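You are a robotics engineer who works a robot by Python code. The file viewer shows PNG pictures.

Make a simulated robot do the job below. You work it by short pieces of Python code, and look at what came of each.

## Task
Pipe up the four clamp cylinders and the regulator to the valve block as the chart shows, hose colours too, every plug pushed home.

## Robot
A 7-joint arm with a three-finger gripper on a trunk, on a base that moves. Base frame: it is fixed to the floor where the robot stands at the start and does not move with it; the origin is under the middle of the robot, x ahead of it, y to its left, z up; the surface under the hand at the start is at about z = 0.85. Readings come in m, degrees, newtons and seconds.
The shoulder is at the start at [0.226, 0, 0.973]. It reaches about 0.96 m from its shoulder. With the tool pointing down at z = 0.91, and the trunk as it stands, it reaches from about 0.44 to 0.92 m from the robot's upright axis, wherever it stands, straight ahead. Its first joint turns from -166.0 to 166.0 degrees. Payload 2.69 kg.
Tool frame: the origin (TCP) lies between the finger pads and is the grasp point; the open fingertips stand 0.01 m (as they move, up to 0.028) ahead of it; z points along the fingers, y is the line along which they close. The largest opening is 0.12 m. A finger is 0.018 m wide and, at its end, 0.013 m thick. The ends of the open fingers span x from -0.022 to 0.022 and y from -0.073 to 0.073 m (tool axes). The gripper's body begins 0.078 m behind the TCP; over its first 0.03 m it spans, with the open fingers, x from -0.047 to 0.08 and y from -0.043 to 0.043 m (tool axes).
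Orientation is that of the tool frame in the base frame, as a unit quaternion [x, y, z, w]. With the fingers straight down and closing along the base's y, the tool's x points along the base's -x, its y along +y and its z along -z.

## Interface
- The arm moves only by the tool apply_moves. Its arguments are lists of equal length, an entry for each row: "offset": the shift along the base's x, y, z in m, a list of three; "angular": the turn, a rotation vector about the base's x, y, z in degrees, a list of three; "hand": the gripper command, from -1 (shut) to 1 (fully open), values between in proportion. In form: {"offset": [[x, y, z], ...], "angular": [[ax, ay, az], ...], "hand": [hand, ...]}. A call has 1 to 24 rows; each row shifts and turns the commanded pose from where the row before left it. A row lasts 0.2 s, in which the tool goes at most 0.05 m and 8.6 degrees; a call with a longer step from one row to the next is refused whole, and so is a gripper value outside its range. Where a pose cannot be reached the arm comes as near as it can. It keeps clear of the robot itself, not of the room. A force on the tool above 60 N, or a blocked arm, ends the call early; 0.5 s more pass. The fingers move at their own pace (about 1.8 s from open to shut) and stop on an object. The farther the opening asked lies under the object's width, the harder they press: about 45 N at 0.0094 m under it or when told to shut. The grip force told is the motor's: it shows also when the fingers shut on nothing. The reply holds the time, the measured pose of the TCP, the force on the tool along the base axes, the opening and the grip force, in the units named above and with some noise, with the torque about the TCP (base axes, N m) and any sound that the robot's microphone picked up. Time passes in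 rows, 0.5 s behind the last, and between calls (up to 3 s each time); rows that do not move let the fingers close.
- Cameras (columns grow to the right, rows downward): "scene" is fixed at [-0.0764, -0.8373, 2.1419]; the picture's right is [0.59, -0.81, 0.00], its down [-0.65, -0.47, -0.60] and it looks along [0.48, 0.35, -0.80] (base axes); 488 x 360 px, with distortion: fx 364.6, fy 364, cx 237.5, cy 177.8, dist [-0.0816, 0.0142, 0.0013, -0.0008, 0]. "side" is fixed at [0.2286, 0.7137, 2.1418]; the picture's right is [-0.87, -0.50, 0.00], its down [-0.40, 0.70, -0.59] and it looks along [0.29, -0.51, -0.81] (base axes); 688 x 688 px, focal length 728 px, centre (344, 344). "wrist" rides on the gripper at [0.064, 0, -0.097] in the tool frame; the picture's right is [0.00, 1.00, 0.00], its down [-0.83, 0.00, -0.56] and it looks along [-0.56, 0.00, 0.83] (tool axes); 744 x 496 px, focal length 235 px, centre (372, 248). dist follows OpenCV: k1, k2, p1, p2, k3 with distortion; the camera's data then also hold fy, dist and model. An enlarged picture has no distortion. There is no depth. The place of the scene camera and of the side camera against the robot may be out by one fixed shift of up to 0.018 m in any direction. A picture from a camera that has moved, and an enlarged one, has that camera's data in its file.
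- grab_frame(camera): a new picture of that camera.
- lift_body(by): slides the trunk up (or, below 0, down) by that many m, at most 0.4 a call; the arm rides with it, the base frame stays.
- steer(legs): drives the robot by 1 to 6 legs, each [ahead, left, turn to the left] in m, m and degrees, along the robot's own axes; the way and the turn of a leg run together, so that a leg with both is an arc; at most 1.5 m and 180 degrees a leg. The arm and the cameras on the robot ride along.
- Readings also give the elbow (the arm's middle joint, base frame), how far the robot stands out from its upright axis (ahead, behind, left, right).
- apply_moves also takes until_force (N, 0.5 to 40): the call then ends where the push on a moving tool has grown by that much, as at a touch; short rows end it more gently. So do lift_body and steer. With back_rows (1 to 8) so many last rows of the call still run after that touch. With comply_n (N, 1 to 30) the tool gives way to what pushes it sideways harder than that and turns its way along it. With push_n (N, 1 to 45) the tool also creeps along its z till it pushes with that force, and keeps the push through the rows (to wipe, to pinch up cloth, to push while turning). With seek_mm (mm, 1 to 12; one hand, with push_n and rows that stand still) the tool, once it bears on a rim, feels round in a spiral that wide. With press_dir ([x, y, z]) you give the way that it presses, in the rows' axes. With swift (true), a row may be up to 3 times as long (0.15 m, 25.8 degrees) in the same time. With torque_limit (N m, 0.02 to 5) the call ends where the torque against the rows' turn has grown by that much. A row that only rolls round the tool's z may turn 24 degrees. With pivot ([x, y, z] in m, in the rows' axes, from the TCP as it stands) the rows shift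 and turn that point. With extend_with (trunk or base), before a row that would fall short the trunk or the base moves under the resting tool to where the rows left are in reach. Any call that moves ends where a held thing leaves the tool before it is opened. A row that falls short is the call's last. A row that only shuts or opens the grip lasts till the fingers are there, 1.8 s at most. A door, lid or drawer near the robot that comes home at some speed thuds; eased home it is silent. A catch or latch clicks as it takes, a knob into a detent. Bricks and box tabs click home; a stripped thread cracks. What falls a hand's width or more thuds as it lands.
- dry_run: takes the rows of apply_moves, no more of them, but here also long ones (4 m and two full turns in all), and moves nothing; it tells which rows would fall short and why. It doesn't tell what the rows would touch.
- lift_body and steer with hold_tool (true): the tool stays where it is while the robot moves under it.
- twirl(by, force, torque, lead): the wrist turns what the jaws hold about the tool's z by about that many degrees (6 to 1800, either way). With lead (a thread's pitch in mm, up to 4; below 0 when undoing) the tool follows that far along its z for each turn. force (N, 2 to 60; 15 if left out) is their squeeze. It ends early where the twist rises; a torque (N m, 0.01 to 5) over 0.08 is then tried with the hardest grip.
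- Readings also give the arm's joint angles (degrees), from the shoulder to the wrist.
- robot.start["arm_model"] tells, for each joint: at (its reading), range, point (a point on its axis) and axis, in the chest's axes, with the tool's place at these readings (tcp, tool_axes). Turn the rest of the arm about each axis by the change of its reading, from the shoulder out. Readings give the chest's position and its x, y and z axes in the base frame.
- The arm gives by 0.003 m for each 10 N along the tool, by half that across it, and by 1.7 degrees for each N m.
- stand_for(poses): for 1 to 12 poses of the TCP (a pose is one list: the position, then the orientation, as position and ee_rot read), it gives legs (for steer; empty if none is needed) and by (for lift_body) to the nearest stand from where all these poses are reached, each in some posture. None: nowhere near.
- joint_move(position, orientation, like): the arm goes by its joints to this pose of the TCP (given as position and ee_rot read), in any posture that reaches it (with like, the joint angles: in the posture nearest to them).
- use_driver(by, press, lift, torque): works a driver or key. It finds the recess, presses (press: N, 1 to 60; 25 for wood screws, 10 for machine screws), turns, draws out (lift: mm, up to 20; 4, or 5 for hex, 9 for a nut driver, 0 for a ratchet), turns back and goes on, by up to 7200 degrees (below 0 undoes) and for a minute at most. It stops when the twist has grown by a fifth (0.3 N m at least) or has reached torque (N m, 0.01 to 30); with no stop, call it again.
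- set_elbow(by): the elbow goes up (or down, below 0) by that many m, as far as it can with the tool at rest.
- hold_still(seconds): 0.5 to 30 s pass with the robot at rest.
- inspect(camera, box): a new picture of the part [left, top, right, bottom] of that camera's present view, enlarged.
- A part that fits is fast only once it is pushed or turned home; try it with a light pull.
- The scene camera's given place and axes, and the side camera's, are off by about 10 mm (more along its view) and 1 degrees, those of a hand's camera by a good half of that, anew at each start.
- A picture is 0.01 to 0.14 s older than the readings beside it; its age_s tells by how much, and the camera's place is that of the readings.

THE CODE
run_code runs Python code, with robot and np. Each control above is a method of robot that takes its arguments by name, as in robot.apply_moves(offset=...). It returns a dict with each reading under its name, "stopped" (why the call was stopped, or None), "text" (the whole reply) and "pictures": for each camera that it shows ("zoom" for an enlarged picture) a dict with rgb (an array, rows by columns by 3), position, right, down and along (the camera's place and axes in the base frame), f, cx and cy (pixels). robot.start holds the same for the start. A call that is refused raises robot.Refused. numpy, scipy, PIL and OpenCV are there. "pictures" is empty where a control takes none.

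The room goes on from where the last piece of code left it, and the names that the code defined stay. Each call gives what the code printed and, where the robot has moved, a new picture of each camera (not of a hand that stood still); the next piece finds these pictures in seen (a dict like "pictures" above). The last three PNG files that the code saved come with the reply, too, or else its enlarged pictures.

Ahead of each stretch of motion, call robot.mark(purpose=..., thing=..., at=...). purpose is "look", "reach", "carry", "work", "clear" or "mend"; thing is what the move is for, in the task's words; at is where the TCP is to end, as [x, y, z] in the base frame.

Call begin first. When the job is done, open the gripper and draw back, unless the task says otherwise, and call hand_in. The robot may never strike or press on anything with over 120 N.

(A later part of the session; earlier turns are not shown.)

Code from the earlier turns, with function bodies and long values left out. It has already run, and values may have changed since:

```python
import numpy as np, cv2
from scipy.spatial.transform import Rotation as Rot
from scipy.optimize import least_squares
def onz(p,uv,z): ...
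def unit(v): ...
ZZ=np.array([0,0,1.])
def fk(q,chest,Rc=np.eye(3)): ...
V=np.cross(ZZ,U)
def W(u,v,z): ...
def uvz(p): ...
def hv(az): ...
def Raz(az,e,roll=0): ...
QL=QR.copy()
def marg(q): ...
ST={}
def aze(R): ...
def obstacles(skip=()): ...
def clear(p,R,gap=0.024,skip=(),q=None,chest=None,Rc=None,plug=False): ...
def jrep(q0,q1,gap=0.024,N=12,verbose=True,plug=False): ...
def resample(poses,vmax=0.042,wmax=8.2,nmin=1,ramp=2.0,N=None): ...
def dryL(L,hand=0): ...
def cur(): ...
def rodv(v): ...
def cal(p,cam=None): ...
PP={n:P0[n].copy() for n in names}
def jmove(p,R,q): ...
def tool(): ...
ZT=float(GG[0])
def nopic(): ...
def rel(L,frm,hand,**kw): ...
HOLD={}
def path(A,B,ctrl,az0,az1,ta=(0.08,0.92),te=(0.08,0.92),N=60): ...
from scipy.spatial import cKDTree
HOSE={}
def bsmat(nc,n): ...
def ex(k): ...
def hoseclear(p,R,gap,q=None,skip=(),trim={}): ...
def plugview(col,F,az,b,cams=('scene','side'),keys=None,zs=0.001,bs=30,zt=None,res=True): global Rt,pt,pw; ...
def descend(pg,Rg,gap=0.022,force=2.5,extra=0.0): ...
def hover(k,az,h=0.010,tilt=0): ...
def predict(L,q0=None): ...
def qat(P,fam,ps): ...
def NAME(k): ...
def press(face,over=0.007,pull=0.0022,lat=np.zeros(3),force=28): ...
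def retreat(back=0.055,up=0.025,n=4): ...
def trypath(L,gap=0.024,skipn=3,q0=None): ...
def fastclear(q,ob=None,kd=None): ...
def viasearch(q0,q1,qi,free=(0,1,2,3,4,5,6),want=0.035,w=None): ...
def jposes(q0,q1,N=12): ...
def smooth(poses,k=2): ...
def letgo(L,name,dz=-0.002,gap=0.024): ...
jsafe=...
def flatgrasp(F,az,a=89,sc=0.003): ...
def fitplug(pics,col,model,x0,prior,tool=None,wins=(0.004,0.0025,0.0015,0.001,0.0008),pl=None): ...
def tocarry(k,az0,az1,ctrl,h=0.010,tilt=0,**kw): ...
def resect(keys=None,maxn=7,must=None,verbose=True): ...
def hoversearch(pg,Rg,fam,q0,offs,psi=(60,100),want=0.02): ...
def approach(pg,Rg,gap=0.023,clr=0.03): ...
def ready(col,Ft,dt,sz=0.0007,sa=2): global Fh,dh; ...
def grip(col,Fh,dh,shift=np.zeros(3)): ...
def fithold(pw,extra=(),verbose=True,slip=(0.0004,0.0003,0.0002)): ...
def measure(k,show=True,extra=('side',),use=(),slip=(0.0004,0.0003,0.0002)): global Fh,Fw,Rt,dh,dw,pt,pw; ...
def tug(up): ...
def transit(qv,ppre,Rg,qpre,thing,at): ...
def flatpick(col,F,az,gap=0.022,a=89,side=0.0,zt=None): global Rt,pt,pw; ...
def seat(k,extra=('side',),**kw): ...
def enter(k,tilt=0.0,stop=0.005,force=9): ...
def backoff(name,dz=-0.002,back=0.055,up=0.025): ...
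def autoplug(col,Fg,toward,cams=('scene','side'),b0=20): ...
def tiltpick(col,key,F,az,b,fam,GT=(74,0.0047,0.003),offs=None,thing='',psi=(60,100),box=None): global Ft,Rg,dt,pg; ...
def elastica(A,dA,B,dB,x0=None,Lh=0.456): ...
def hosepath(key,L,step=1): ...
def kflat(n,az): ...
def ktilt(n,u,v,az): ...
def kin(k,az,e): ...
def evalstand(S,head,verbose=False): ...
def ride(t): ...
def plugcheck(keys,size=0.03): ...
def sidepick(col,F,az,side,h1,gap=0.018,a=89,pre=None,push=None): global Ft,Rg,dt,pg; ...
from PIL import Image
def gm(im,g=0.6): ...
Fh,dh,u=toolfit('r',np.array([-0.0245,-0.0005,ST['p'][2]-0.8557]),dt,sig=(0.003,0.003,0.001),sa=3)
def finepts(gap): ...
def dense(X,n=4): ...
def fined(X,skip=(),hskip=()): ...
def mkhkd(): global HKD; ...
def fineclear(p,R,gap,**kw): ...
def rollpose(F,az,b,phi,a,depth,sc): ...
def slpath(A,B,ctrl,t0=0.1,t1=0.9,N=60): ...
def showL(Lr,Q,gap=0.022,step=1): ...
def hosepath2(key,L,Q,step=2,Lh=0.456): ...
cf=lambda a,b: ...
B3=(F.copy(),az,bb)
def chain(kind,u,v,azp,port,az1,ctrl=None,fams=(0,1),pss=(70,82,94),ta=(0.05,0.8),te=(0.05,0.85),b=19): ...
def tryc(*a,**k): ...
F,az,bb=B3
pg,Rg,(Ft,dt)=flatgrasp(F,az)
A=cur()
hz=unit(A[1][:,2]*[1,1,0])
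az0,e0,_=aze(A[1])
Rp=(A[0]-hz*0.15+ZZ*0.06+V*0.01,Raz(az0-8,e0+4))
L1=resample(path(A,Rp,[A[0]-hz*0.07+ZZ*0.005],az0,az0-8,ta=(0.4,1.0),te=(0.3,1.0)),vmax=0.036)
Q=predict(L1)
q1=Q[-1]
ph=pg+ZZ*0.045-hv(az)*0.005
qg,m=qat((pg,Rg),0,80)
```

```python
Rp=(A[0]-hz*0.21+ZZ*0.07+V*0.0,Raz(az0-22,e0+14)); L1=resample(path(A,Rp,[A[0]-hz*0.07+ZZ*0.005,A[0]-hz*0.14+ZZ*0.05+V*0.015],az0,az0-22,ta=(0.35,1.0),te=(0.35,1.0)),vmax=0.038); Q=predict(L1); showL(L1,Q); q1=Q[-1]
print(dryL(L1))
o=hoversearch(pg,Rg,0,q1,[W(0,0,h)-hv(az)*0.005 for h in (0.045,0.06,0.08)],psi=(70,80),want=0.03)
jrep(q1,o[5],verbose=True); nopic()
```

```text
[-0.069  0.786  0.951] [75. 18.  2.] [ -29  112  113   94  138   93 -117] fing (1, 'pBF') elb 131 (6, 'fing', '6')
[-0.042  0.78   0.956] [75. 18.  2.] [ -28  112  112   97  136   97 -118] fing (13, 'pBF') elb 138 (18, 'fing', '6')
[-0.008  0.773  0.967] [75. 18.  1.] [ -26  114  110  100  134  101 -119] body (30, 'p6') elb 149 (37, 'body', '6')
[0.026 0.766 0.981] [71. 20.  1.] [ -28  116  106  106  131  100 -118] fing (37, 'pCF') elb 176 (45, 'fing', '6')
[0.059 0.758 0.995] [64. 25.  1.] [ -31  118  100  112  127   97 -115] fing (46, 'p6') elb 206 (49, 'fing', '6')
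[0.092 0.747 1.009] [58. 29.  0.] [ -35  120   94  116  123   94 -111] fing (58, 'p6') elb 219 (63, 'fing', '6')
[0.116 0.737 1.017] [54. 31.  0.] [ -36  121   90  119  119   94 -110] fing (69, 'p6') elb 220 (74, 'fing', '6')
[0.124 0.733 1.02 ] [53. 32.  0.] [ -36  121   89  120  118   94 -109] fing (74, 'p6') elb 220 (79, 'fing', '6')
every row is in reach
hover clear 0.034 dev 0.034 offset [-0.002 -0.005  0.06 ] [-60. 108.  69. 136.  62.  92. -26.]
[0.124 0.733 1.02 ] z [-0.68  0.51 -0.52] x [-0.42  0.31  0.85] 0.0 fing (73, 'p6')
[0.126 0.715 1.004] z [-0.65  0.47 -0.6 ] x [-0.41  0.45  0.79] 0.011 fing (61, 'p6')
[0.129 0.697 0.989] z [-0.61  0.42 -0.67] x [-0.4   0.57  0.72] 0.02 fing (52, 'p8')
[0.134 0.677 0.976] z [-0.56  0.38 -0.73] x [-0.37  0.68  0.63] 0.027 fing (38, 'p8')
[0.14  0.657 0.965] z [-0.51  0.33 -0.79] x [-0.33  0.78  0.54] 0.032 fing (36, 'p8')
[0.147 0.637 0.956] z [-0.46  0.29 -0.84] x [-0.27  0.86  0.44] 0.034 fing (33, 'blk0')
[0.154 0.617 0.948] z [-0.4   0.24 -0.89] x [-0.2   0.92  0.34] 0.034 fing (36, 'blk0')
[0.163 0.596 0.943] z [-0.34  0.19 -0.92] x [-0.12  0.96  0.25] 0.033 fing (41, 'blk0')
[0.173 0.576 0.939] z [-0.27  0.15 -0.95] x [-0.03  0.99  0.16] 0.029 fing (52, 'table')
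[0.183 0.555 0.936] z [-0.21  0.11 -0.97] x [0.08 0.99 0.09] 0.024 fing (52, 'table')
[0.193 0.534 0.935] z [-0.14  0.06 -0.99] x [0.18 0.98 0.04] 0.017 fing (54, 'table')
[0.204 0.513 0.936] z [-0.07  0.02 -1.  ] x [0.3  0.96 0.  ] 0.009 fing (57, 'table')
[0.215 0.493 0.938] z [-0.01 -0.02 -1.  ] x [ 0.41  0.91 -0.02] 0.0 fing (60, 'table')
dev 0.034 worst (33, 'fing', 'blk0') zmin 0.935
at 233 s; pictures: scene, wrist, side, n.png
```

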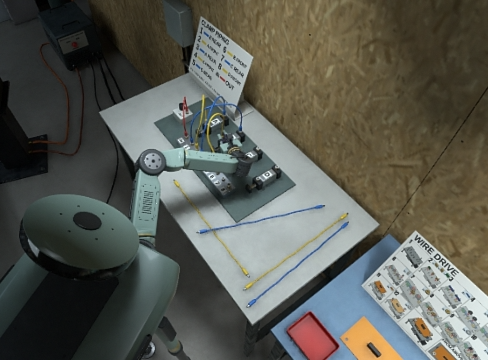

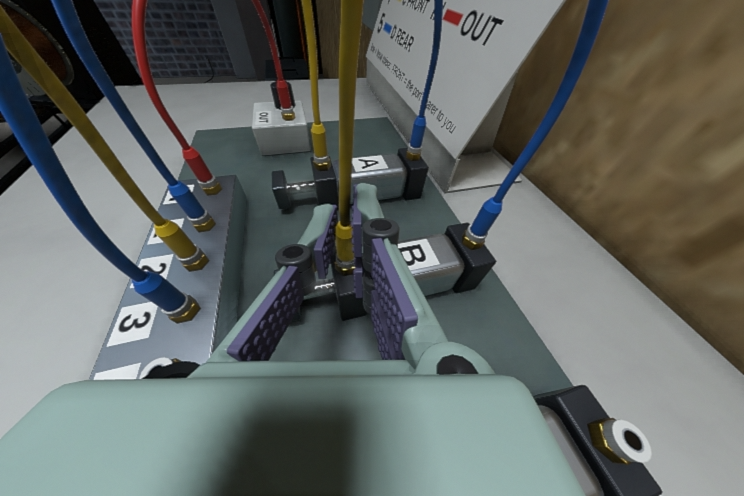

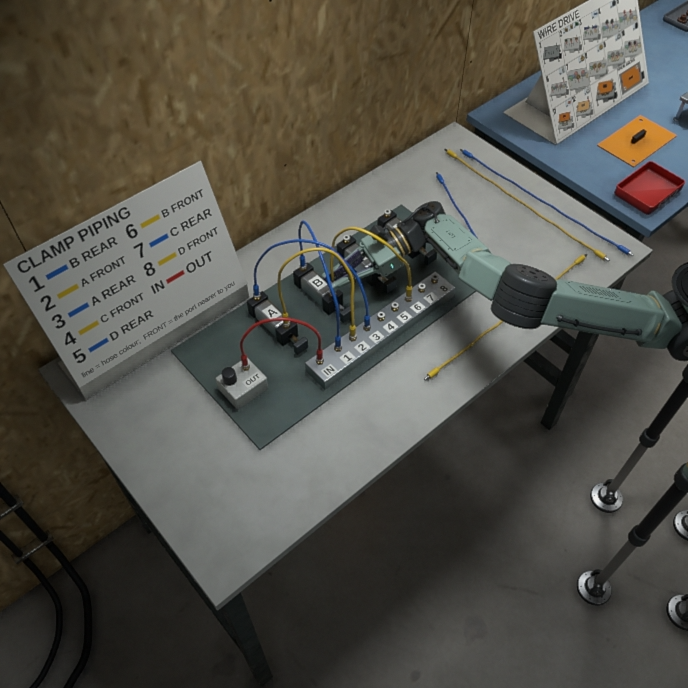

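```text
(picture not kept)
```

```python
r=letgo(L1,'yellow hose plug in B FRONT',dz=-0.0025,gap=0.021)
c=jsafe(o[5]); print(c)
if c>0.022:
    robot.mark(purpose='reach',thing='blue hose plug for C REAR',at=pg.tolist())
    jmove(o[4],Rg,o[5])
    F2,az2,b2=plugview('b',F,az,bb,cams=(),bs=1.5,zs=0.0002,res=False)
    a=robot.inspect(camera='wrist',box=[272,110,458,234])['pictures']['zoom']; a['cam']='wrist'; pa=cal(a); Image.fromarray(gm(a['rgb'])).save('v2.png')
```

```text
t 235.8 uvz [0.1229 0.7327 1.0214] az/e/roll [53.6 31.3  0.4] F [0.2 0.1 0. ] gap 0.0201 grip 0.0 q [ -36  115   86  120  123   99 -106] S [0.302 0.206 1.03 ] stop: None ["joints allow a turn about the tool's z of: [280.0, -80.0]"]
0.03657024322632196
t 237.9 uvz [0.2142 0.4923 0.9388] az/e/roll [-24.2  90.7  -0.3] F [ 0.1  0.4 -0.4] gap 0.0201 grip 0.0 q [-60 108  69 136  62  91 -26] S [0.302 0.206 1.03 ] stop: None []
  miss mm [-0.3 -0.2  0.7] deg [ 0.37  0.19 -0.27]
plug [0.2044 0.473  0.856 ] az -24.0 tilt 1.7 low mm 0.0 n [92] cost 4.9
at 238 s; pictures: scene, wrist, side, v1.png, v2.png
```

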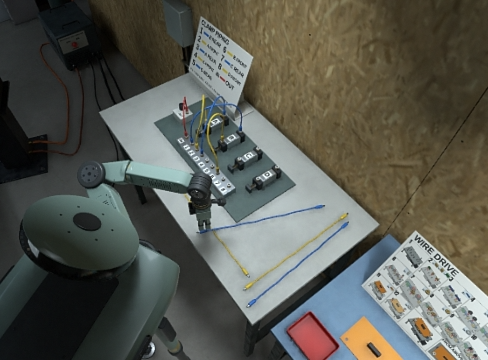

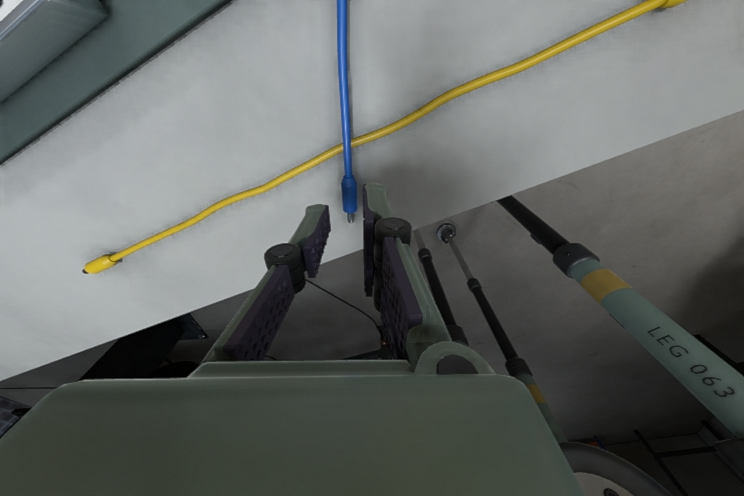

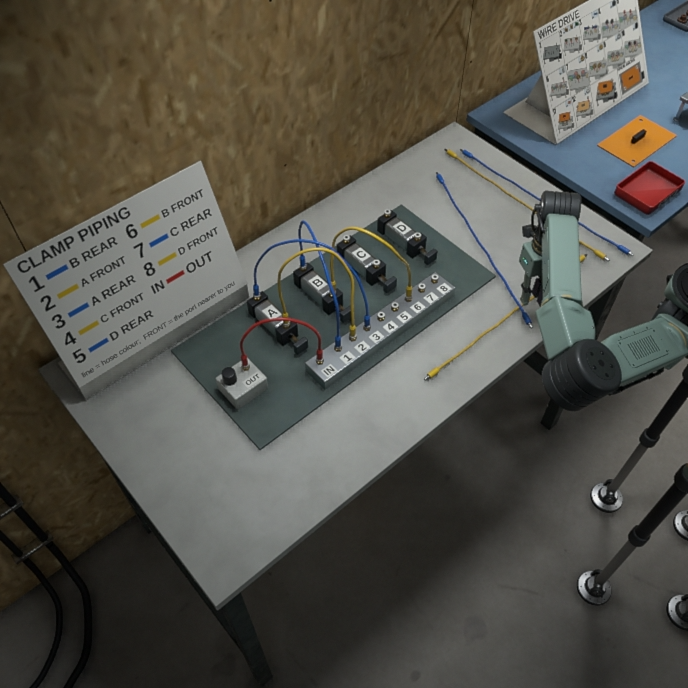

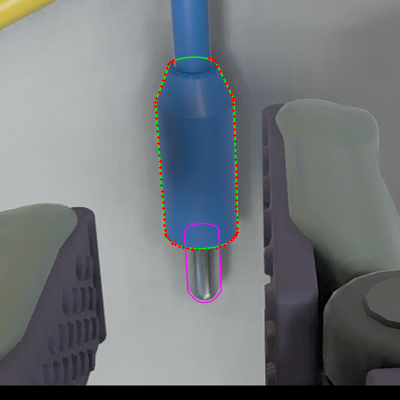

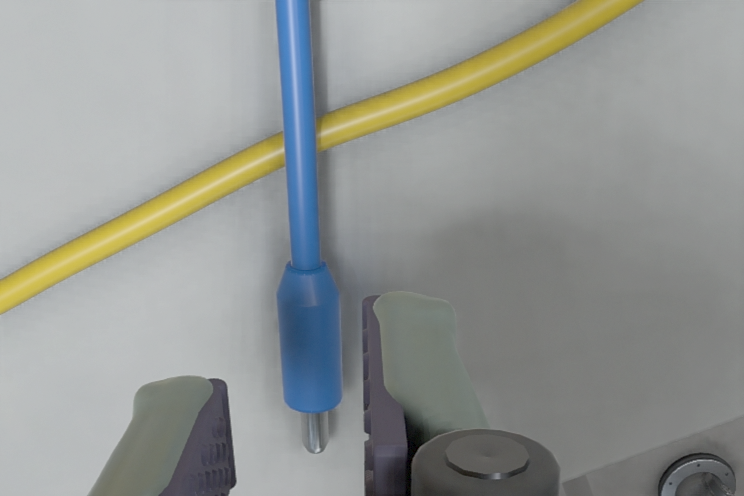

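```python
F,az,bb=F2,az2,b2
pg,Rg,(Ft,dt)=flatgrasp(F,az)
for uv in [(0,296),(100,240),(200,193),(270,157),(330,130),(400,106),(470,80),(560,33)]:
    X=onz(pa,uv,ZT+0.003); print(uv,((Rg.T@(X-pg))*1000).round(1))
```

```text
(0, 296) [ -3.7 -63.8  25.8]
(100, 240) [  7.8 -41.3  25.6]
(200, 193) [ 16.9 -20.3  25.4]
(270, 157) [23.6 -6.3 25.3]
(330, 130) [28.4  5.3 25.2]
(400, 106) [32.6 18.4 25.2]
(470, 80) [37.1 31.1 25.1]
(560, 33) [44.7 46.8 24.9]
at 238 s; pictures: none, as the robot has not moved
```

```python
r=descend(pg,Rg,0.020,extra=0.0024)
ready('b',Ft+[0,0,0.0002],unit(dt+[0,0,np.sin(np.radians(bb))]),sz=0.00015,sa=0.8)
```

```text
t 241.6 uvz [0.2144 0.4983 0.879 ] az/e/roll [-23.9  91.1   0.3] F [0.9 0.3 0.8] gap 0.0201 grip 0.0 q [-59 105  79 139  71  86 -27] S [0.302 0.206 1.03 ] stop: stopped in row 16: the force on the tool changed by as much as was asked; the commanded pose now lies on the row's line, as far along as the tool got ["joints allow a turn about the tool's z of: [200.0, -150.0]", "stopped in row 16: the force on the tool changed by as much as was asked; the commanded pose now lies on the row's line, as far along as the tool got"]
in tool mm [-25.5   1.1  22.8] pitch 2.8 yaw 0.0 n 83 cost 8.3
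wanted [-25.    0.   22.8]
at 242 s; pictures: scene, wrist, side, v1.png
```

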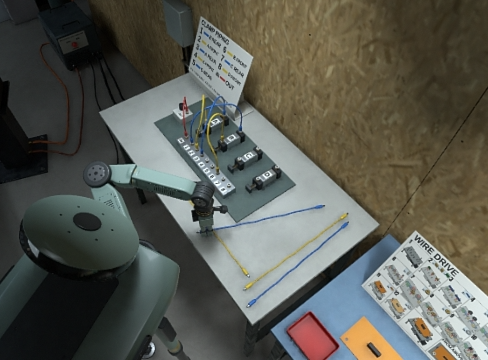

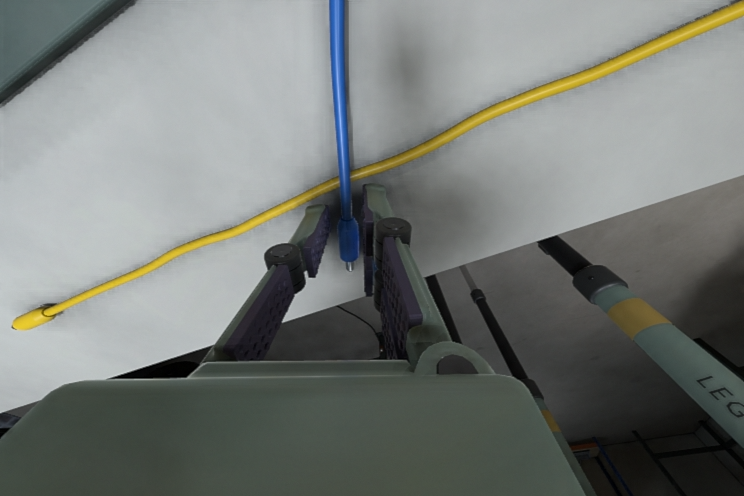

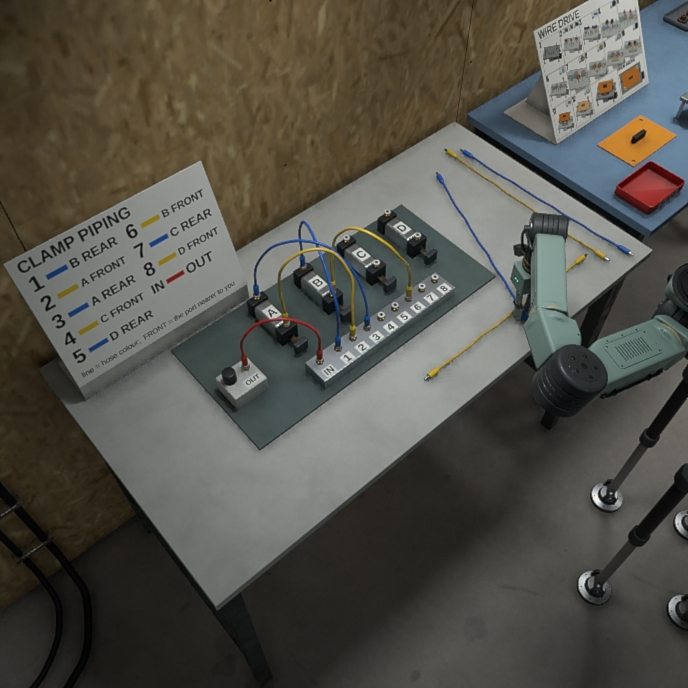

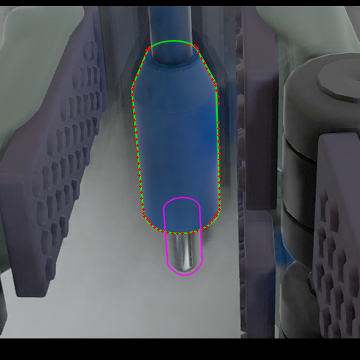

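```python
HOLD.pop('x',None); r=grip('b',Fh,dh,shift=np.array([-0.0003,0.0008,0.0]))
import time
```

```text
t 243.0 uvz [0.2147 0.4968 0.8785] az/e/roll [-23.9  91.1   0.3] F [ 0.7 -1.1  0.1] gap 0.0128 grip 44.6 q [-59 105  79 139  71  86 -27] S [0.302 0.206 1.03 ] stop: None ['mean force: [-0.09, -0.25, 0.17]', "joints allow a turn about the tool's z of: [200.0, -150.0]"]
in tool mm [-24.3  -0.2  22.8] pitch 2.7 yaw -1.1 n 42 cost 4.5
at 243 s; pictures: scene, wrist, side, v1.png
```

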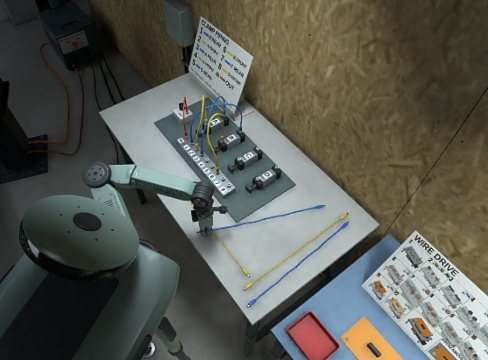

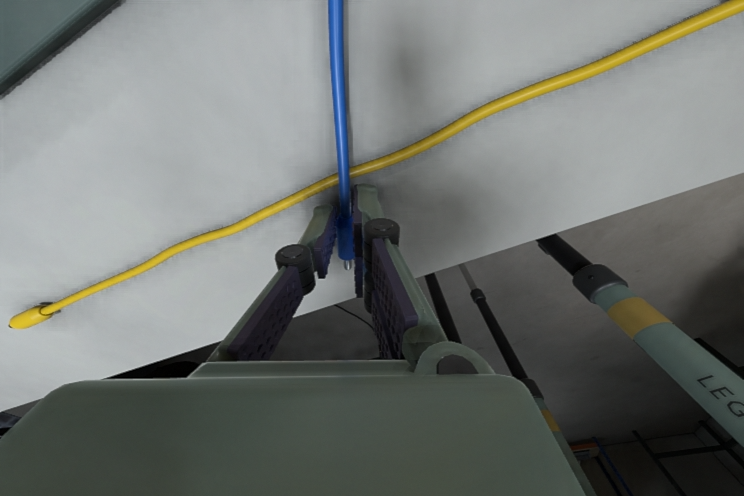

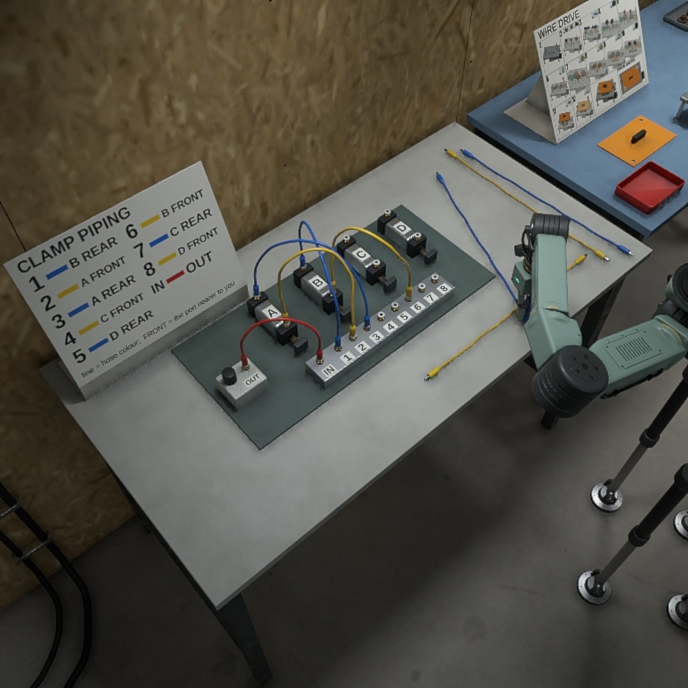

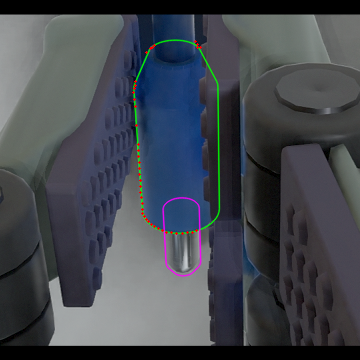

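```python
from scipy.special import comb
def bern(n,N): t=np.linspace(0,1,N)[:,None]; k=np.arange(n+1)[None]; return comb(n,k)*t**k*(1-t)**(n-k)
def jdesign(q0,B,qe,extra,n=6,N=26,init=None,wn=1.0):
    M=bern(n,N); kd=cKDTree(np.vstack([dense(X,2) for X in HOSE.values()]))
    x0=np.array([q0+(qe-q0)*k/n for k in range(1,n+1)]).ravel() if init is None else init
    def rs(x):
        Q=M@np.vstack([q0,x.reshape(n,7)]); dQ=np.gradient(Q,axis=0); r=[]; Ps=[];Rs=[];Js=[]
        for q,dq in zip(Q,dQ):
            p,R,P,Ax,_=fk(q,ST['chest'],ST['Rc']); J=np.vstack([np.cross(Ax,p-P).T,0.3*Ax.T])
            nv=dq-J.T@np.linalg.solve(J@J.T+1e-5*np.eye(6),J@dq); r.append(nv*wn); Ps.append(p); Rs.append(R); Js.append(P)
        Ps=np.array(Ps); Rs=np.array(Rs); Js=np.array(Js)
        r.append((Ps[-1]-B[0])/0.0002); r.append(Rot.from_matrix(Rs[-1]@B[1].T).as_rotvec()/0.001)
        r.append(np.diff(Q,2,axis=0).ravel()*0.5); r.append(np.diff(Ps,2,axis=0).ravel()/0.004); r.append(np.diff(Ps,axis=0).ravel()/0.04); r.append(np.diff(Q,axis=0).ravel()/12)
        r.append(np.maximum(0,7-np.minimum(Q-QL[:,0],QL[:,1]-Q)).ravel())
        for s,rad in ((0,0.07),(0.11,0.09),(0.24,0.095)): r.append(np.maximum(0,rad-kd.query(Ps-Rs[:,:,2]*s)[0])[2:-2]/0.004)
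        r+=extra(Ps,Rs,Js); return np.concatenate(r)
    s=least_squares(rs,x0,x_scale=10,max_nfev=40); Q=bern(n,81)@np.vstack([q0,s.x.reshape(n,7)]); return Q,s
A=cur(); B=hover('CR',30,0.010); qe,m=qat(B,1,82); FE=PP['GB3B']
def extra(Ps,Rs,Js):
    d0=np.linalg.norm((Ps-A[0])[:,:2],axis=1); d1=np.linalg.norm((Ps-B[0])[:,:2],axis=1)
    zmin=np.minimum(np.minimum(A[0][2]+d0*2.5,B[0][2]+d1*0.9),1.01)
    return [np.maximum(0,zmin-Ps[:,2])/0.003,np.maximum(0,0.335-np.linalg.norm((Ps-FE)[:,:2],axis=1))/0.004,Rs[:,2,1]/0.15,np.maximum(0,0.975-Js[:-3,5,2])/0.003,np.maximum(0,Ps[:,2]-1.08)/0.01]
t0=time.time(); Qd,s=jdesign(ST['q'].copy(),B,qe,extra); print(time.time()-t0,s.cost)
p0,R0=fk(ST['q'],ST['chest'],ST['Rc'])[:2]; print('fk err',(p0-A[0])*1000)
Pd=[]
for i,q in enumerate(Qd):
    p,R=fk(q,ST['chest'],ST['Rc'])[:2]; w=1-i/(len(Qd)-1); Pd.append((p+(A[0]-p0)*w,rodv(Rot.from_matrix(A[1]@R0.T).as_rotvec()*w)@R))
Pd[-1]=B; L=resample(Pd,vmax=0.04); Q=predict(L); showL(L,Q,0.013); print(len(L),dryL(L,-1)); print(Qd[::8].round().astype(int)); nopic()
```

```text
19.792237997055054 66.97761738629566
fk err [-0.56946135  0.06582448 -0.56052863]
[0.214 0.499 0.883] [-25.  90.   1.] [-60 104  78 139  71  86 -25] fing (5, 'table') elb 220 (206, 'body', '6')
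[0.213 0.504 0.897] [-29.  86.   4.] [-62 101  75 138  69  86 -19] fing (18, 'table') elb 220 (201, 'body', '6')
[0.212 0.511 0.915] [-34.  79.   6.] [-65  98  71 136  67  86 -11] fing (34, 'table') elb 217 (196, 'body', '6')
[0.211 0.518 0.932] [-39.  73.   8.] [-67  93  68 134  65  85  -3] fing (50, 'table') elb 211 (191, 'body', '6')
[0.21  0.525 0.948] [-44.  65.   9.] [-68  89  66 133  62  85   4] fing (66, 'table') elb 203 (187, 'body', '6')
[0.209 0.531 0.964] [-49.  58.   9.] [-69  85  64 131  60  84  10] fing (81, 'table') elb 193 (182, 'body', '6')
[0.208 0.537 0.979] [-53.  51.   9.] [-69  80  62 129  58  83  16] fing (95, 'table') elb 180 (176, 'body', '6')
[0.207 0.543 0.994] [-57.  43.   7.] [-69  76  60 128  57  82  21] fing (110, 'table') elb 166 (169, 'body', '6')
[0.205 0.549 1.007] [-60.  36.   5.] [-69  72  59 126  55  81  26] fing (125, 'table') elb 150 (161, 'body', '6')
[0.202 0.556 1.021] [-62.  28.   3.] [-69  67  58 125  53  79  31] elb (133, 'table') elb 133 (153, 'body', '6')
[0.199 0.563 1.033] [-63.  20.   1.] [-68  62  56 123  52  77  35] elb (114, 'table') elb 114 (145, 'body', '6')
[0.196 0.572 1.044] [-63.  13.  -2.] [-67  58  56 122  51  75  39] elb (95, 'table') elb 95 (136, 'body', '6')
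[0.192 0.582 1.054] [-62.   5.  -3.] [-66  53  55 121  50  71  42] elb (76, 'table') elb 76 (126, 'body', '6')
[0.187 0.595 1.063] [-59.  -3.  -4.] [-65  48  54 121  50  67  45] elb (58, 'table') elb 58 (115, 'body', '6')
[0.182 0.611 1.071] [-56. -11.  -4.] [-63  44  54 121  51  62  47] elb (43, 'table') elb 43 (103, 'body', '6')
[0.176 0.631 1.076] [-51. -17.  -2.] [-62  40  55 121  52  56  48] elb (30, 'table') elb 30 (90, 'body', '6')
[0.17  0.654 1.08 ] [-46. -23.   1.] [-60  37  56 121  56  48  48] fore (17, 'table') elb 22 (79, 'body', '6')
[0.162 0.679 1.082] [-39. -26.   4.] [-60  35  58 122  62  39  46] fore (6, 'table') elb 16 (69, 'body', '6')
[0.151 0.702 1.084] [-32. -27.   6.] [-59  36  60 123  70  29  42] fore (0, 'table') elb 11 (61, 'body', '6')
[0.139 0.722 1.087] [-24. -28.   6.] [-59  38  64 123  81  18  35] fore (0, 'table') elb 8 (52, 'body', '6')
[0.128 0.74  1.088] [-16. -29.   3.] [-58  41  67 123 105  11  18] fore (-1, 'table') elb 0 (44, 'body', '6')
[0.115 0.764 1.084] [ -8. -28.   2.] [-47  33  55 121 127  17   8] elb (-29, 'table') elb -29 (37, 'body', '6')
[0.102 0.79  1.072] [ -1. -25.   3.] [-35  29  43 120 145  23   1] elb (-55, 'table') elb -55 (32, 'body', '6')
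[0.09  0.812 1.055] [  6. -20.   4.] [-25  28  35 118 160  29  -7] elb (-74, 'table') elb -74 (34, 'body', '6')
[0.079 0.831 1.034] [ 12. -14.   4.] [-18  28  30 116 173  35 -13] elb (-88, 'table') elb -88 (39, 'body', '6')
[0.07  0.847 1.012] [18. -9.  3.] [-13  29  28 114 183  42 -18] elb (-86, 'table') elb -86 (47, 'body', '6')
[0.06  0.862 0.989] [24. -3.  2.] [-10  31  26 111 191  48 -22] elb (-89, 'table') elb -89 (57, 'body', '6')
[0.052 0.874 0.971] [28.  1.  1.] [ -7  32  25 107 196  53 -25] elb (-87, 'table') elb -87 (66, 'body', '6')
[0.048 0.877 0.965] [30.  3.  1.] [ -6  33  25 106 198  54 -26] elb (-86, 'table') elb -86 (69, 'neck', '6')
29 every row is in reach
[[-59 105  79 139  71  86 -27]
 [-69  86  64 131  60  83  11]
 [-70  65  59 124  50  75  37]
 [-67  49  59 121  46  62  50]
 [-65  41  62 121  49  44  53]
 [-65  42  67 123  56  26  51]
 [-65  48  74 123  62   8  49]
 [-64  59  81 122  62  -9  52]
 [-60  70  88 120  50 -28  61]
 [-52  80  92 116  28 -48  75]
 [-39  85  94 106   4 -67  87]]
at 243 s; pictures: scene, wrist, side, n.png
```

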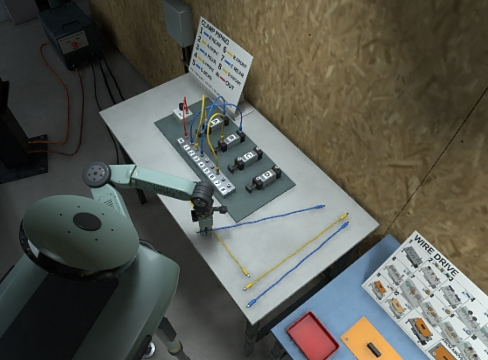

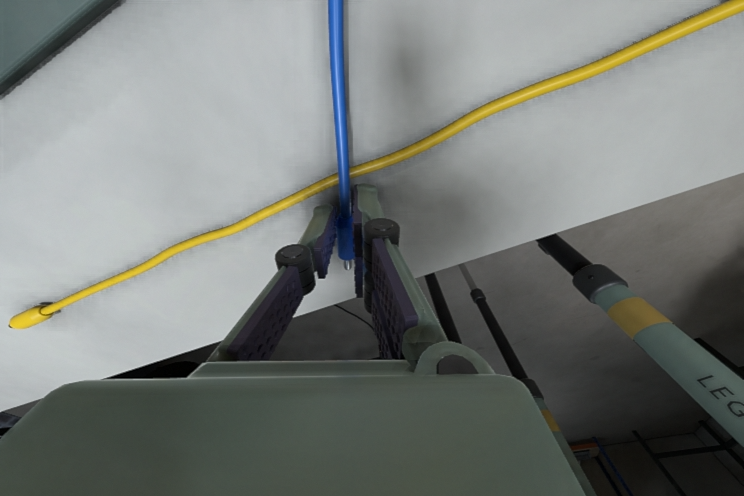

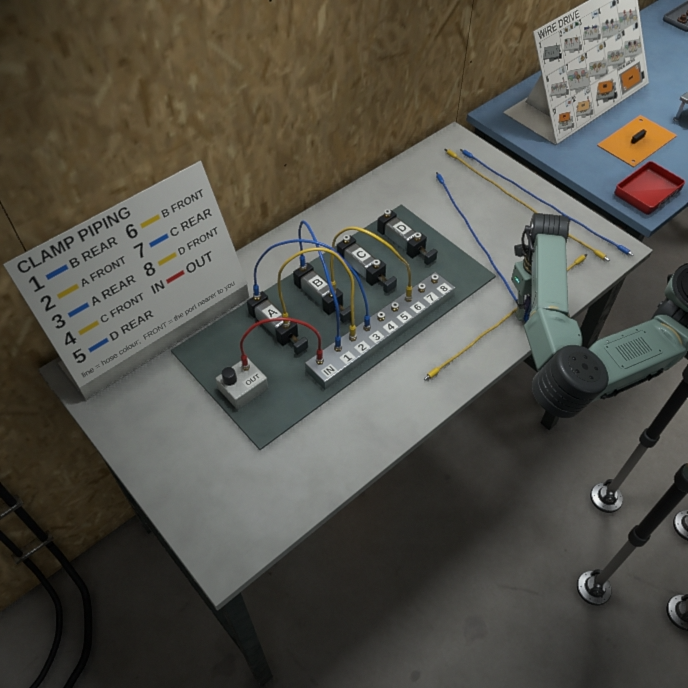

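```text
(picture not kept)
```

```python
ob_=obstacles(); kd_=cKDTree(np.vstack([dense(X,2) for X in HOSE.values()]))
def seg1(V1): return resample(path(A,V1,[A[0]+ZZ*0.09],aze(A[1])[0],aze(V1[1])[0],te=(0.12,1.0),ta=(0.1,1.0)),vmax=0.04)
res_=[]
for via,azv,ev in (((0.15,0.64,1.0),-20,25),((0.14,0.66,1.02),-22,15),((0.15,0.65,1.02),-30,15),((0.13,0.67,1.04),-25,10),((0.15,0.62,1.02),-32,25)):
    V1=(W(*via),Raz(azv,ev)); L1=seg1(V1); Q1=predict(L1); qa=Q1[-1]
    c1=min(fastclear(q,ob_,kd_)[0] for q in Q1[3:])
    for via2,az2,e2 in (((0.10,0.78,1.03),2,5),((0.09,0.80,1.03),10,8),((0.075,0.83,1.02),18,8)):
        V2=(W(*via2),Raz(az2,e2))
        for ps in (70,82):
            qb,m=qat(V2,1,ps); rr=[fastclear(qa+(qb-qa)*t,ob_,kd_) for t in np.linspace(0,1,11)]; Pp=np.array([x[1] for x in rr])
            ln=np.linalg.norm(np.diff(Pp,axis=0),axis=1).sum()
            res_.append((round(ln+np.linalg.norm(V1[0]-A[0])+np.linalg.norm(V2[0]-B[0]),3),via,azv,ev,via2,az2,e2,ps,round(c1,3),round(min(x[0] for x in rr),3),np.linalg.norm((Pp-FE)[:,:2],axis=1).min().round(3),Pp[:,2].max().round(3),marg(Q1).min().round(),qa.round().astype(int).tolist(),qb.round().astype(int).tolist()))
for x in sorted(res_)[:16]: print(x)
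```

```text
(np.float64(0.641), (0.15, 0.65, 1.02), -30, 15, (0.1, 0.78, 1.03), 2, 5, 70, np.float64(0.063), np.float64(0.041), np.float64(0.275), np.float64(1.08), np.float64(5.0), [-73, 62, 65, 130, 84, 52, 12], [-62, 111, 98, 126, 5, -34, 65])
(np.float64(0.652), (0.14, 0.66, 1.02), -22, 15, (0.1, 0.78, 1.03), 2, 5, 70, np.float64(0.06), np.float64(0.041), np.float64(0.277), np.float64(1.074), np.float64(4.0), [-75, 65, 68, 133, 95, 48, 0], [-62, 111, 98, 126, 5, -34, 65])
(np.float64(0.655), (0.15, 0.64, 1.0), -20, 25, (0.1, 0.78, 1.03), 2, 5, 70, np.float64(0.063), np.float64(0.041), np.float64(0.274), np.float64(1.064), np.float64(4.0), [-76, 72, 68, 137, 96, 53, -9], [-62, 111, 98, 126, 5, -34, 65])
(np.float64(0.657), (0.15, 0.62, 1.02), -32, 25, (0.1, 0.78, 1.03), 2, 5, 70, np.float64(0.066), np.float64(0.041), np.float64(0.273), np.float64(1.083), np.float64(6.0), [-74, 68, 62, 131, 78, 61, 10], [-62, 111, 98, 126, 5, -34, 65])
(np.float64(0.658), (0.15, 0.65, 1.02), -30, 15, (0.1, 0.78, 1.03), 2, 5, 82, np.float64(0.063), np.float64(0.041), np.float64(0.288), np.float64(1.108), np.float64(5.0), [-73, 62, 65, 130, 84, 52, 12], [-63, 100, 92, 126, -5, -34, 84])
(np.float64(0.662), (0.13, 0.67, 1.04), -25, 10, (0.1, 0.78, 1.03), 2, 5, 70, np.float64(0.063), np.float64(0.041), np.float64(0.276), np.float64(1.09), np.float64(5.0), [-72, 62, 65, 129, 89, 47, 9], [-62, 111, 98, 126, 5, -34, 65])
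(np.float64(0.669), (0.14, 0.66, 1.02), -22, 15, (0.1, 0.78, 1.03), 2, 5, 82, np.float64(0.06), np.float64(0.041), np.float64(0.288), np.float64(1.103), np.float64(4.0), [-75, 65, 68, 133, 95, 48, 0], [-63, 100, 92, 126, -5, -34, 84])
(np.float64(0.672), (0.15, 0.65, 1.02), -30, 15, (0.09, 0.8, 1.03), 10, 8, 70, np.float64(0.063), np.float64(0.049), np.float64(0.262), np.float64(1.101), np.float64(5.0), [-73, 62, 65, 130, 84, 52, 12], [-56, 112, 96, 123, -9, -43, 74])
(np.float64(0.675), (0.13, 0.67, 1.04), -25, 10, (0.1, 0.78, 1.03), 2, 5, 82, np.float64(0.063), np.float64(0.041), np.float64(0.29), np.float64(1.115), np.float64(5.0), [-72, 62, 65, 129, 89, 47, 9], [-63, 100, 92, 126, -5, -34, 84])
(np.float64(0.677), (0.15, 0.65, 1.02), -30, 15, (0.075, 0.83, 1.02), 18, 8, 70, np.float64(0.063), np.float64(0.051), np.float64(0.245), np.float64(1.102), np.float64(5.0), [-73, 62, 65, 130, 84, 52, 12], [-49, 110, 99, 118, -11, -53, 75])
(np.float64(0.678), (0.15, 0.62, 1.02), -32, 25, (0.1, 0.78, 1.03), 2, 5, 82, np.float64(0.066), np.float64(0.041), np.float64(0.284), np.float64(1.114), np.float64(6.0), [-74, 68, 62, 131, 78, 61, 10], [-63, 100, 92, 126, -5, -34, 84])
(np.float64(0.678), (0.15, 0.64, 1.0), -20, 25, (0.1, 0.78, 1.03), 2, 5, 82, np.float64(0.063), np.float64(0.041), np.float64(0.283), np.float64(1.095), np.float64(4.0), [-76, 72, 68, 137, 96, 53, -9], [-63, 100, 92, 126, -5, -34, 84])
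(np.float64(0.683), (0.14, 0.66, 1.02), -22, 15, (0.09, 0.8, 1.03), 10, 8, 70, np.float64(0.06), np.float64(0.049), np.float64(0.264), np.float64(1.094), np.float64(4.0), [-75, 65, 68, 133, 95, 48, 0], [-56, 112, 96, 123, -9, -43, 74])
(np.float64(0.685), (0.15, 0.65, 1.02), -30, 15, (0.075, 0.83, 1.02), 18, 8, 82, np.float64(0.063), np.float64(0.051), np.float64(0.265), np.float64(1.129), np.float64(5.0), [-73, 62, 65, 130, 84, 52, 12], [-50, 100, 93, 118, -13, -55, 87])
(np.float64(0.686), (0.15, 0.65, 1.02), -30, 15, (0.09, 0.8, 1.03), 10, 8, 82, np.float64(0.063), np.float64(0.049), np.float64(0.279), np.float64(1.128), np.float64(5.0), [-73, 62, 65, 130, 84, 52, 12], [-57, 101, 91, 123, -14, -45, 89])
(np.float64(0.688), (0.14, 0.66, 1.02), -22, 15, (0.075, 0.83, 1.02), 18, 8, 70, np.float64(0.06), np.float64(0.051), np.float64(0.247), np.float64(1.097), np.float64(4.0), [-75, 65, 68, 133, 95, 48, 0], [-49, 110, 99, 118, -11, -53, 75])
at 243 s; pictures: none, as the robot has not moved
```

```python
def drag(Ps,fe):
    fe=fe[:2].copy()
    for p,R in Ps:
        e=np.clip(aze(R)[1],0,90); h=p[2]-0.95; w=np.sin(np.radians(e))**1.5
        Dmax=(0.385-0.2*h-1.3*h*h)*(1-w)+w*np.sqrt(0.478**2-(p[2]-0.878)**2*1.3); Dmin=Dmax-0.04
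        dv=fe-p[:2]; dd=np.linalg.norm(dv); fe=p[:2]+dv/dd*np.clip(dd,Dmin,Dmax)
    return uvz(np.r_[fe,0])[:2].round(3)
for via,azv,ev in (((0.15,0.65,1.02),-30,15),((0.13,0.60,1.05),-35,18),((0.12,0.62,1.05),-30,15),((0.14,0.60,1.03),-35,20)):
    V1=(W(*via),Raz(azv,ev)); L1=seg1(V1); Q1=predict(L1); qa=Q1[-1]
    for via2,az2,e2,ps in (((0.10,0.78,1.03),2,5,74),((0.095,0.77,1.04),-2,5,78)):
        V2=(W(*via2),Raz(az2,e2)); qb,m=qat(V2,1,ps); J=[fk(qa+(qb-qa)*t,ST['chest'],ST['Rc'])[:2] for t in np.linspace(0,1,15)]
        L3=resample(path(V2,B,[V2[0]+W(0,0.05,0),B[0]+ZZ*0.045],az2,30,ta=(0,0.85),te=(0,0.9)),vmax=0.03); Q3=predict(L3,qb)
        print(via,via2,len(L1),marg(Q1).min().round(),qa.round(),qb.round(),Q3[-1].round(),'clr',round(min(fastclear(qa+(qb-qa)*t,ob_,kd_)[0] for t in np.linspace(0,1,11)),3),round(min(fastclear(q,ob_,kd_)[0] for q in Q3),3),'free',drag(L1,FE),drag(L1+J,FE),drag(L1+J+L3,FE),'maxu',max(uvz(p)[0] for p,R in J).round(3),max(p[2] for p,R in J).round(3))
```

```text
(0.15, 0.65, 1.02) (0.1, 0.78, 1.03) 12 5.0 [-73.  62.  65. 130.  84.  52.  12.] [-62. 107.  96. 126.   2. -34.  71.] [-37. 100. 106. 106.  -1. -67.  70.] clr 0.041 0.032 free [0.395 0.929] [0.412 0.95 ] [0.412 0.95 ] maxu 0.229 1.089
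(0.15, 0.65, 1.02) (0.095, 0.77, 1.04) 12 5.0 [-73.  62.  65. 130.  84.  52.  12.] [-66. 104.  92. 125.  -1. -26.  77.] [-38.  97. 103. 106.   0. -67.  74.] clr 0.035 0.032 free [0.395 0.929] [0.398 0.933] [0.398 0.933] maxu 0.218 1.094
(0.13, 0.6, 1.05) (0.1, 0.78, 1.03) 12 6.0 [-76.  63.  57. 128.  70.  63.  18.] [-62. 107.  96. 126.   2. -34.  71.] [-37. 100. 106. 106.  -1. -67.  70.] clr 0.041 0.032 free [0.365 0.881] [0.411 0.938] [0.411 0.938] maxu 0.221 1.116
(0.13, 0.6, 1.05) (0.095, 0.77, 1.04) 12 6.0 [-76.  63.  57. 128.  70.  63.  18.] [-66. 104.  92. 125.  -1. -26.  77.] [-38.  97. 103. 106.   0. -67.  74.] clr 0.035 0.032 free [0.365 0.881] [0.398 0.918] [0.398 0.918] maxu 0.211 1.12
(0.12, 0.62, 1.05) (0.1, 0.78, 1.03) 12 5.0 [-76.  63.  59. 129.  76.  58.  15.] [-62. 107.  96. 126.   2. -34.  71.] [-37. 100. 106. 106.  -1. -67.  70.] clr 0.041 0.032 free [0.366 0.887] [0.41  0.937] [0.41  0.937] maxu 0.215 1.112
(0.12, 0.62, 1.05) (0.095, 0.77, 1.04) 12 5.0 [-76.  63.  59. 129.  76.  58.  15.] [-66. 104.  92. 125.  -1. -26.  77.] [-38.  97. 103. 106.   0. -67.  74.] clr 0.035 0.032 free [0.366 0.887] [0.396 0.919] [0.396 0.919] maxu 0.205 1.116
(0.14, 0.6, 1.03) (0.1, 0.78, 1.03) 12 5.0 [-77.  63.  59. 130.  72.  63.  18.] [-62. 107.  96. 126.   2. -34.  71.] [-37. 100. 106. 106.  -1. -67.  70.] clr 0.041 0.032 free [0.375 0.896] [0.412 0.942] [0.412 0.942] maxu 0.226 1.102
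(0.14, 0.6, 1.03) (0.095, 0.77, 1.04) 12 5.0 [-77.  63.  59. 130.  72.  63.  18.] [-66. 104.  92. 125.  -1. -26.  77.] [-38.  97. 103. 106.   0. -67.  74.] clr 0.035 0.032 free [0.375 0.896] [0.398 0.923] [0.398 0.923] maxu 0.216 1.107
at 243 s; pictures: none, as the robot has not moved
```

```python
V1=(W(0.12,0.62,1.05),Raz(-30,15)); L1=seg1(V1); Q1=predict(L1); print(trypath(L1,0.013)[1:]); t=dryL(L1,-1); print(t)
V2=(W(0.095,0.77,1.04),Raz(-2,5)); qb,m=qat(V2,1,78)
if t.startswith('every'):
    robot.mark(purpose='carry',thing='blue hose plug to C REAR',at=B[0].tolist())
    r=rel(L1,A,-1); c=jsafe(qb); print('joint path clear',c)
    if c>0.028 and not r['stopped']:
        r=jmove(V2[0],V2[1],qb)
        A3=cur(); L3=resample(path(A3,B,[A3[0]+W(0,0.05,0),B[0]+ZZ*0.045],-2,30,ta=(0,0.85),te=(0,0.9)),vmax=0.03); Q3=predict(L3); c3=min(fastclear(q,ob_,kd_)[0] for q in Q3); print(Q3[-1].round(),c3)
        if c3>0.025 and ST['q'][5]<-15 and not r['stopped']:
            r=rel(L3,A3,-1); print(uvz(r['elbow'])); measure('CR',extra=('side','scene'))
```

```text
((64, 'fing', 'table', 3), 5)
every row is in reach
t 245.9 uvz [0.1202 0.6214 1.0508] az/e/roll [-30.   14.9   0. ] F [-0.5 -0.3 -1. ] gap 0.0128 grip 44.6 q [-76  63  59 128  76  57  15] S [0.302 0.206 1.03 ] stop: None ["joints allow a turn about the tool's z of: [160.0, -250.0]"]
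joint path clear 0.03479047945833248
t 249.2 uvz [0.0947 0.771  1.0409] az/e/roll [-2.   5.1 -0.1] F [-0.1 -0.  -0.2] gap 0.0128 grip 45.4 q [-66 105  93 125  -1 -26  77] S [0.302 0.206 1.032] stop: None []
  miss mm [-0.3  1.   0.9] deg [-0.12  0.08 -0.  ]
[-38.  97. 104. 106.   1. -67.  74.] 0.032412862077168626
t 251.3 uvz [0.049  0.8778 0.9636] az/e/roll [30.   2.6  1. ] F [ 0.2 -0.5 -1.1] gap 0.0128 grip 44.3 q [-38  96 103 106   1 -68  74] S [0.302 0.206 1.032] stop: None ["joints allow a turn about the tool's z of: [130.0, -360.0]"]
[-0.02050474  0.37638498  1.0625    ]
resect ['CR'] E [ 1.1  1.5 -0.1 -0.5  0.3 -0.1] res 0.1
slip mm [0.46 0.03 0.07] pitch 2.3 yaw -1.3 n [43]
tool [0.051  0.8766 0.9621] [30.   2.6  0.9] tip-port [ 2.5 -1.   7.7] face-port [ 2.5 -0.9 20.9] dir [-0.004 -0.007 -1.   ]
at 251 s; pictures: scene, wrist, side, v1.png
```

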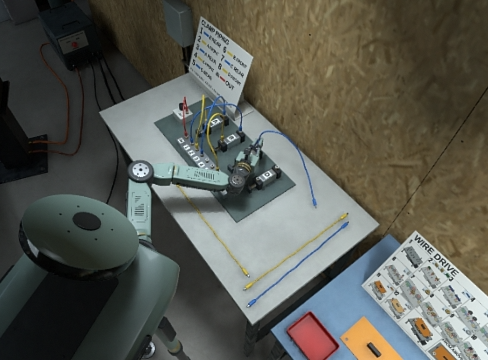

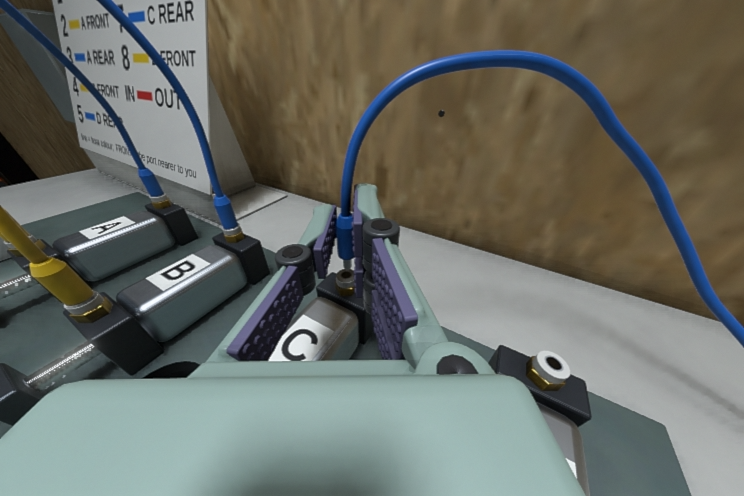

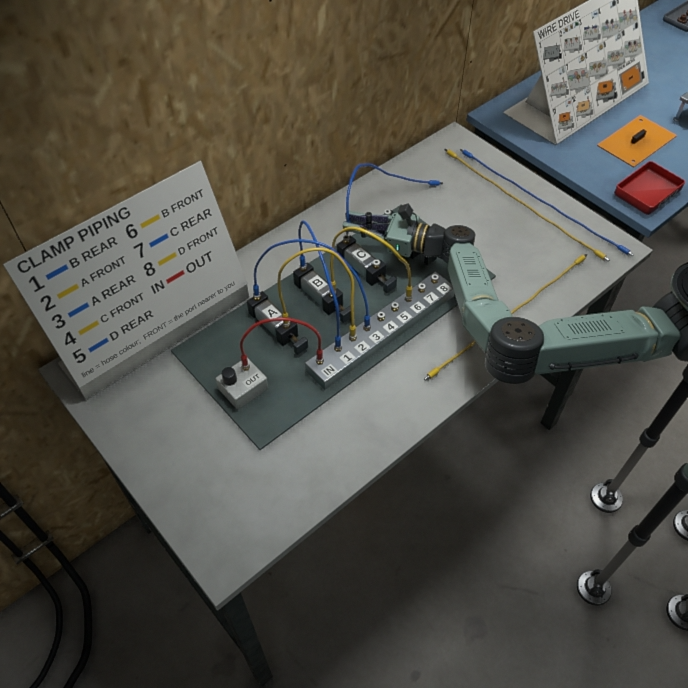

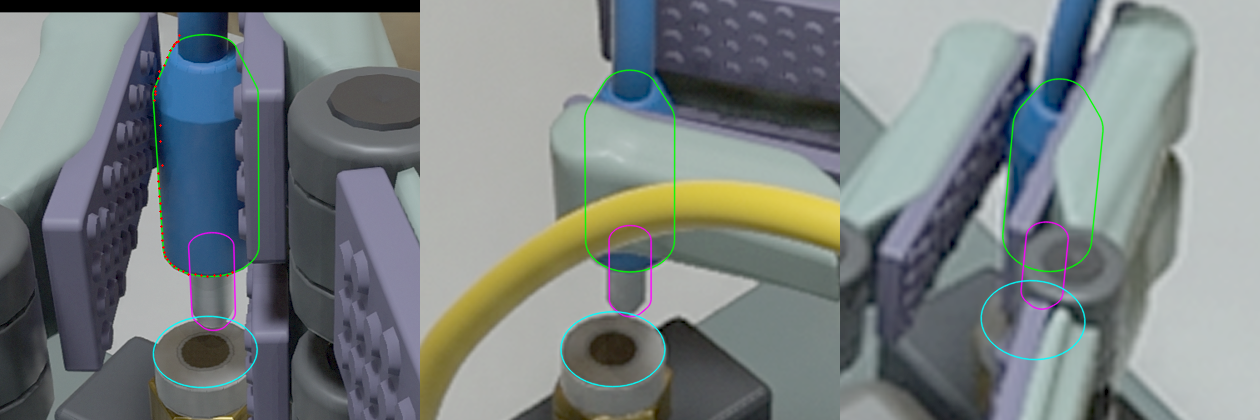

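```python
r=seat('CR',extra=('side','scene'),tilt=1.0)
```

```text
{'body': (7, 'pCF')}
t 253.4 uvz [0.0471 0.877  0.9499] az/e/roll [29.9  2.7  1.6] F [0.1 4.4 3.8] gap 0.0128 grip 44.7 q [-38  95 104 106   3 -67  74] S [0.302 0.206 1.032] stop: None ["joints allow a turn about the tool's z of: [130.0, -360.0]"]
t 256.5 uvz [0.0475 0.8788 0.9422] az/e/roll [30.   3.7  1.4] F [ 1.  -0.1 -9.6] gap 0.0128 grip 44.8 q [-38  94 104 105   2 -67  74] S [0.302 0.207 1.031] stop: None ['mean force: [0.43, -0.17, -7.35]', "joints allow a turn about the tool's z of: [130.0, -360.0]", 'heard: snap']
resect ['DR'] E [ 0.5  1.7 -1.2 -0.4  0.3  0.3] res 0.2
slip mm [ 0.42 -0.03  0.06] pitch 3.3 yaw -1.4 n [43]
tool [0.0483 0.8766 0.9429] [30.   3.8  1.5] tip-port [  0.2  -1.1 -12. ] face-port [ 0.1 -1.   1.2] dir [ 0.006 -0.007 -1.   ]
at 257 s; pictures: scene, wrist, side, v1.png
```

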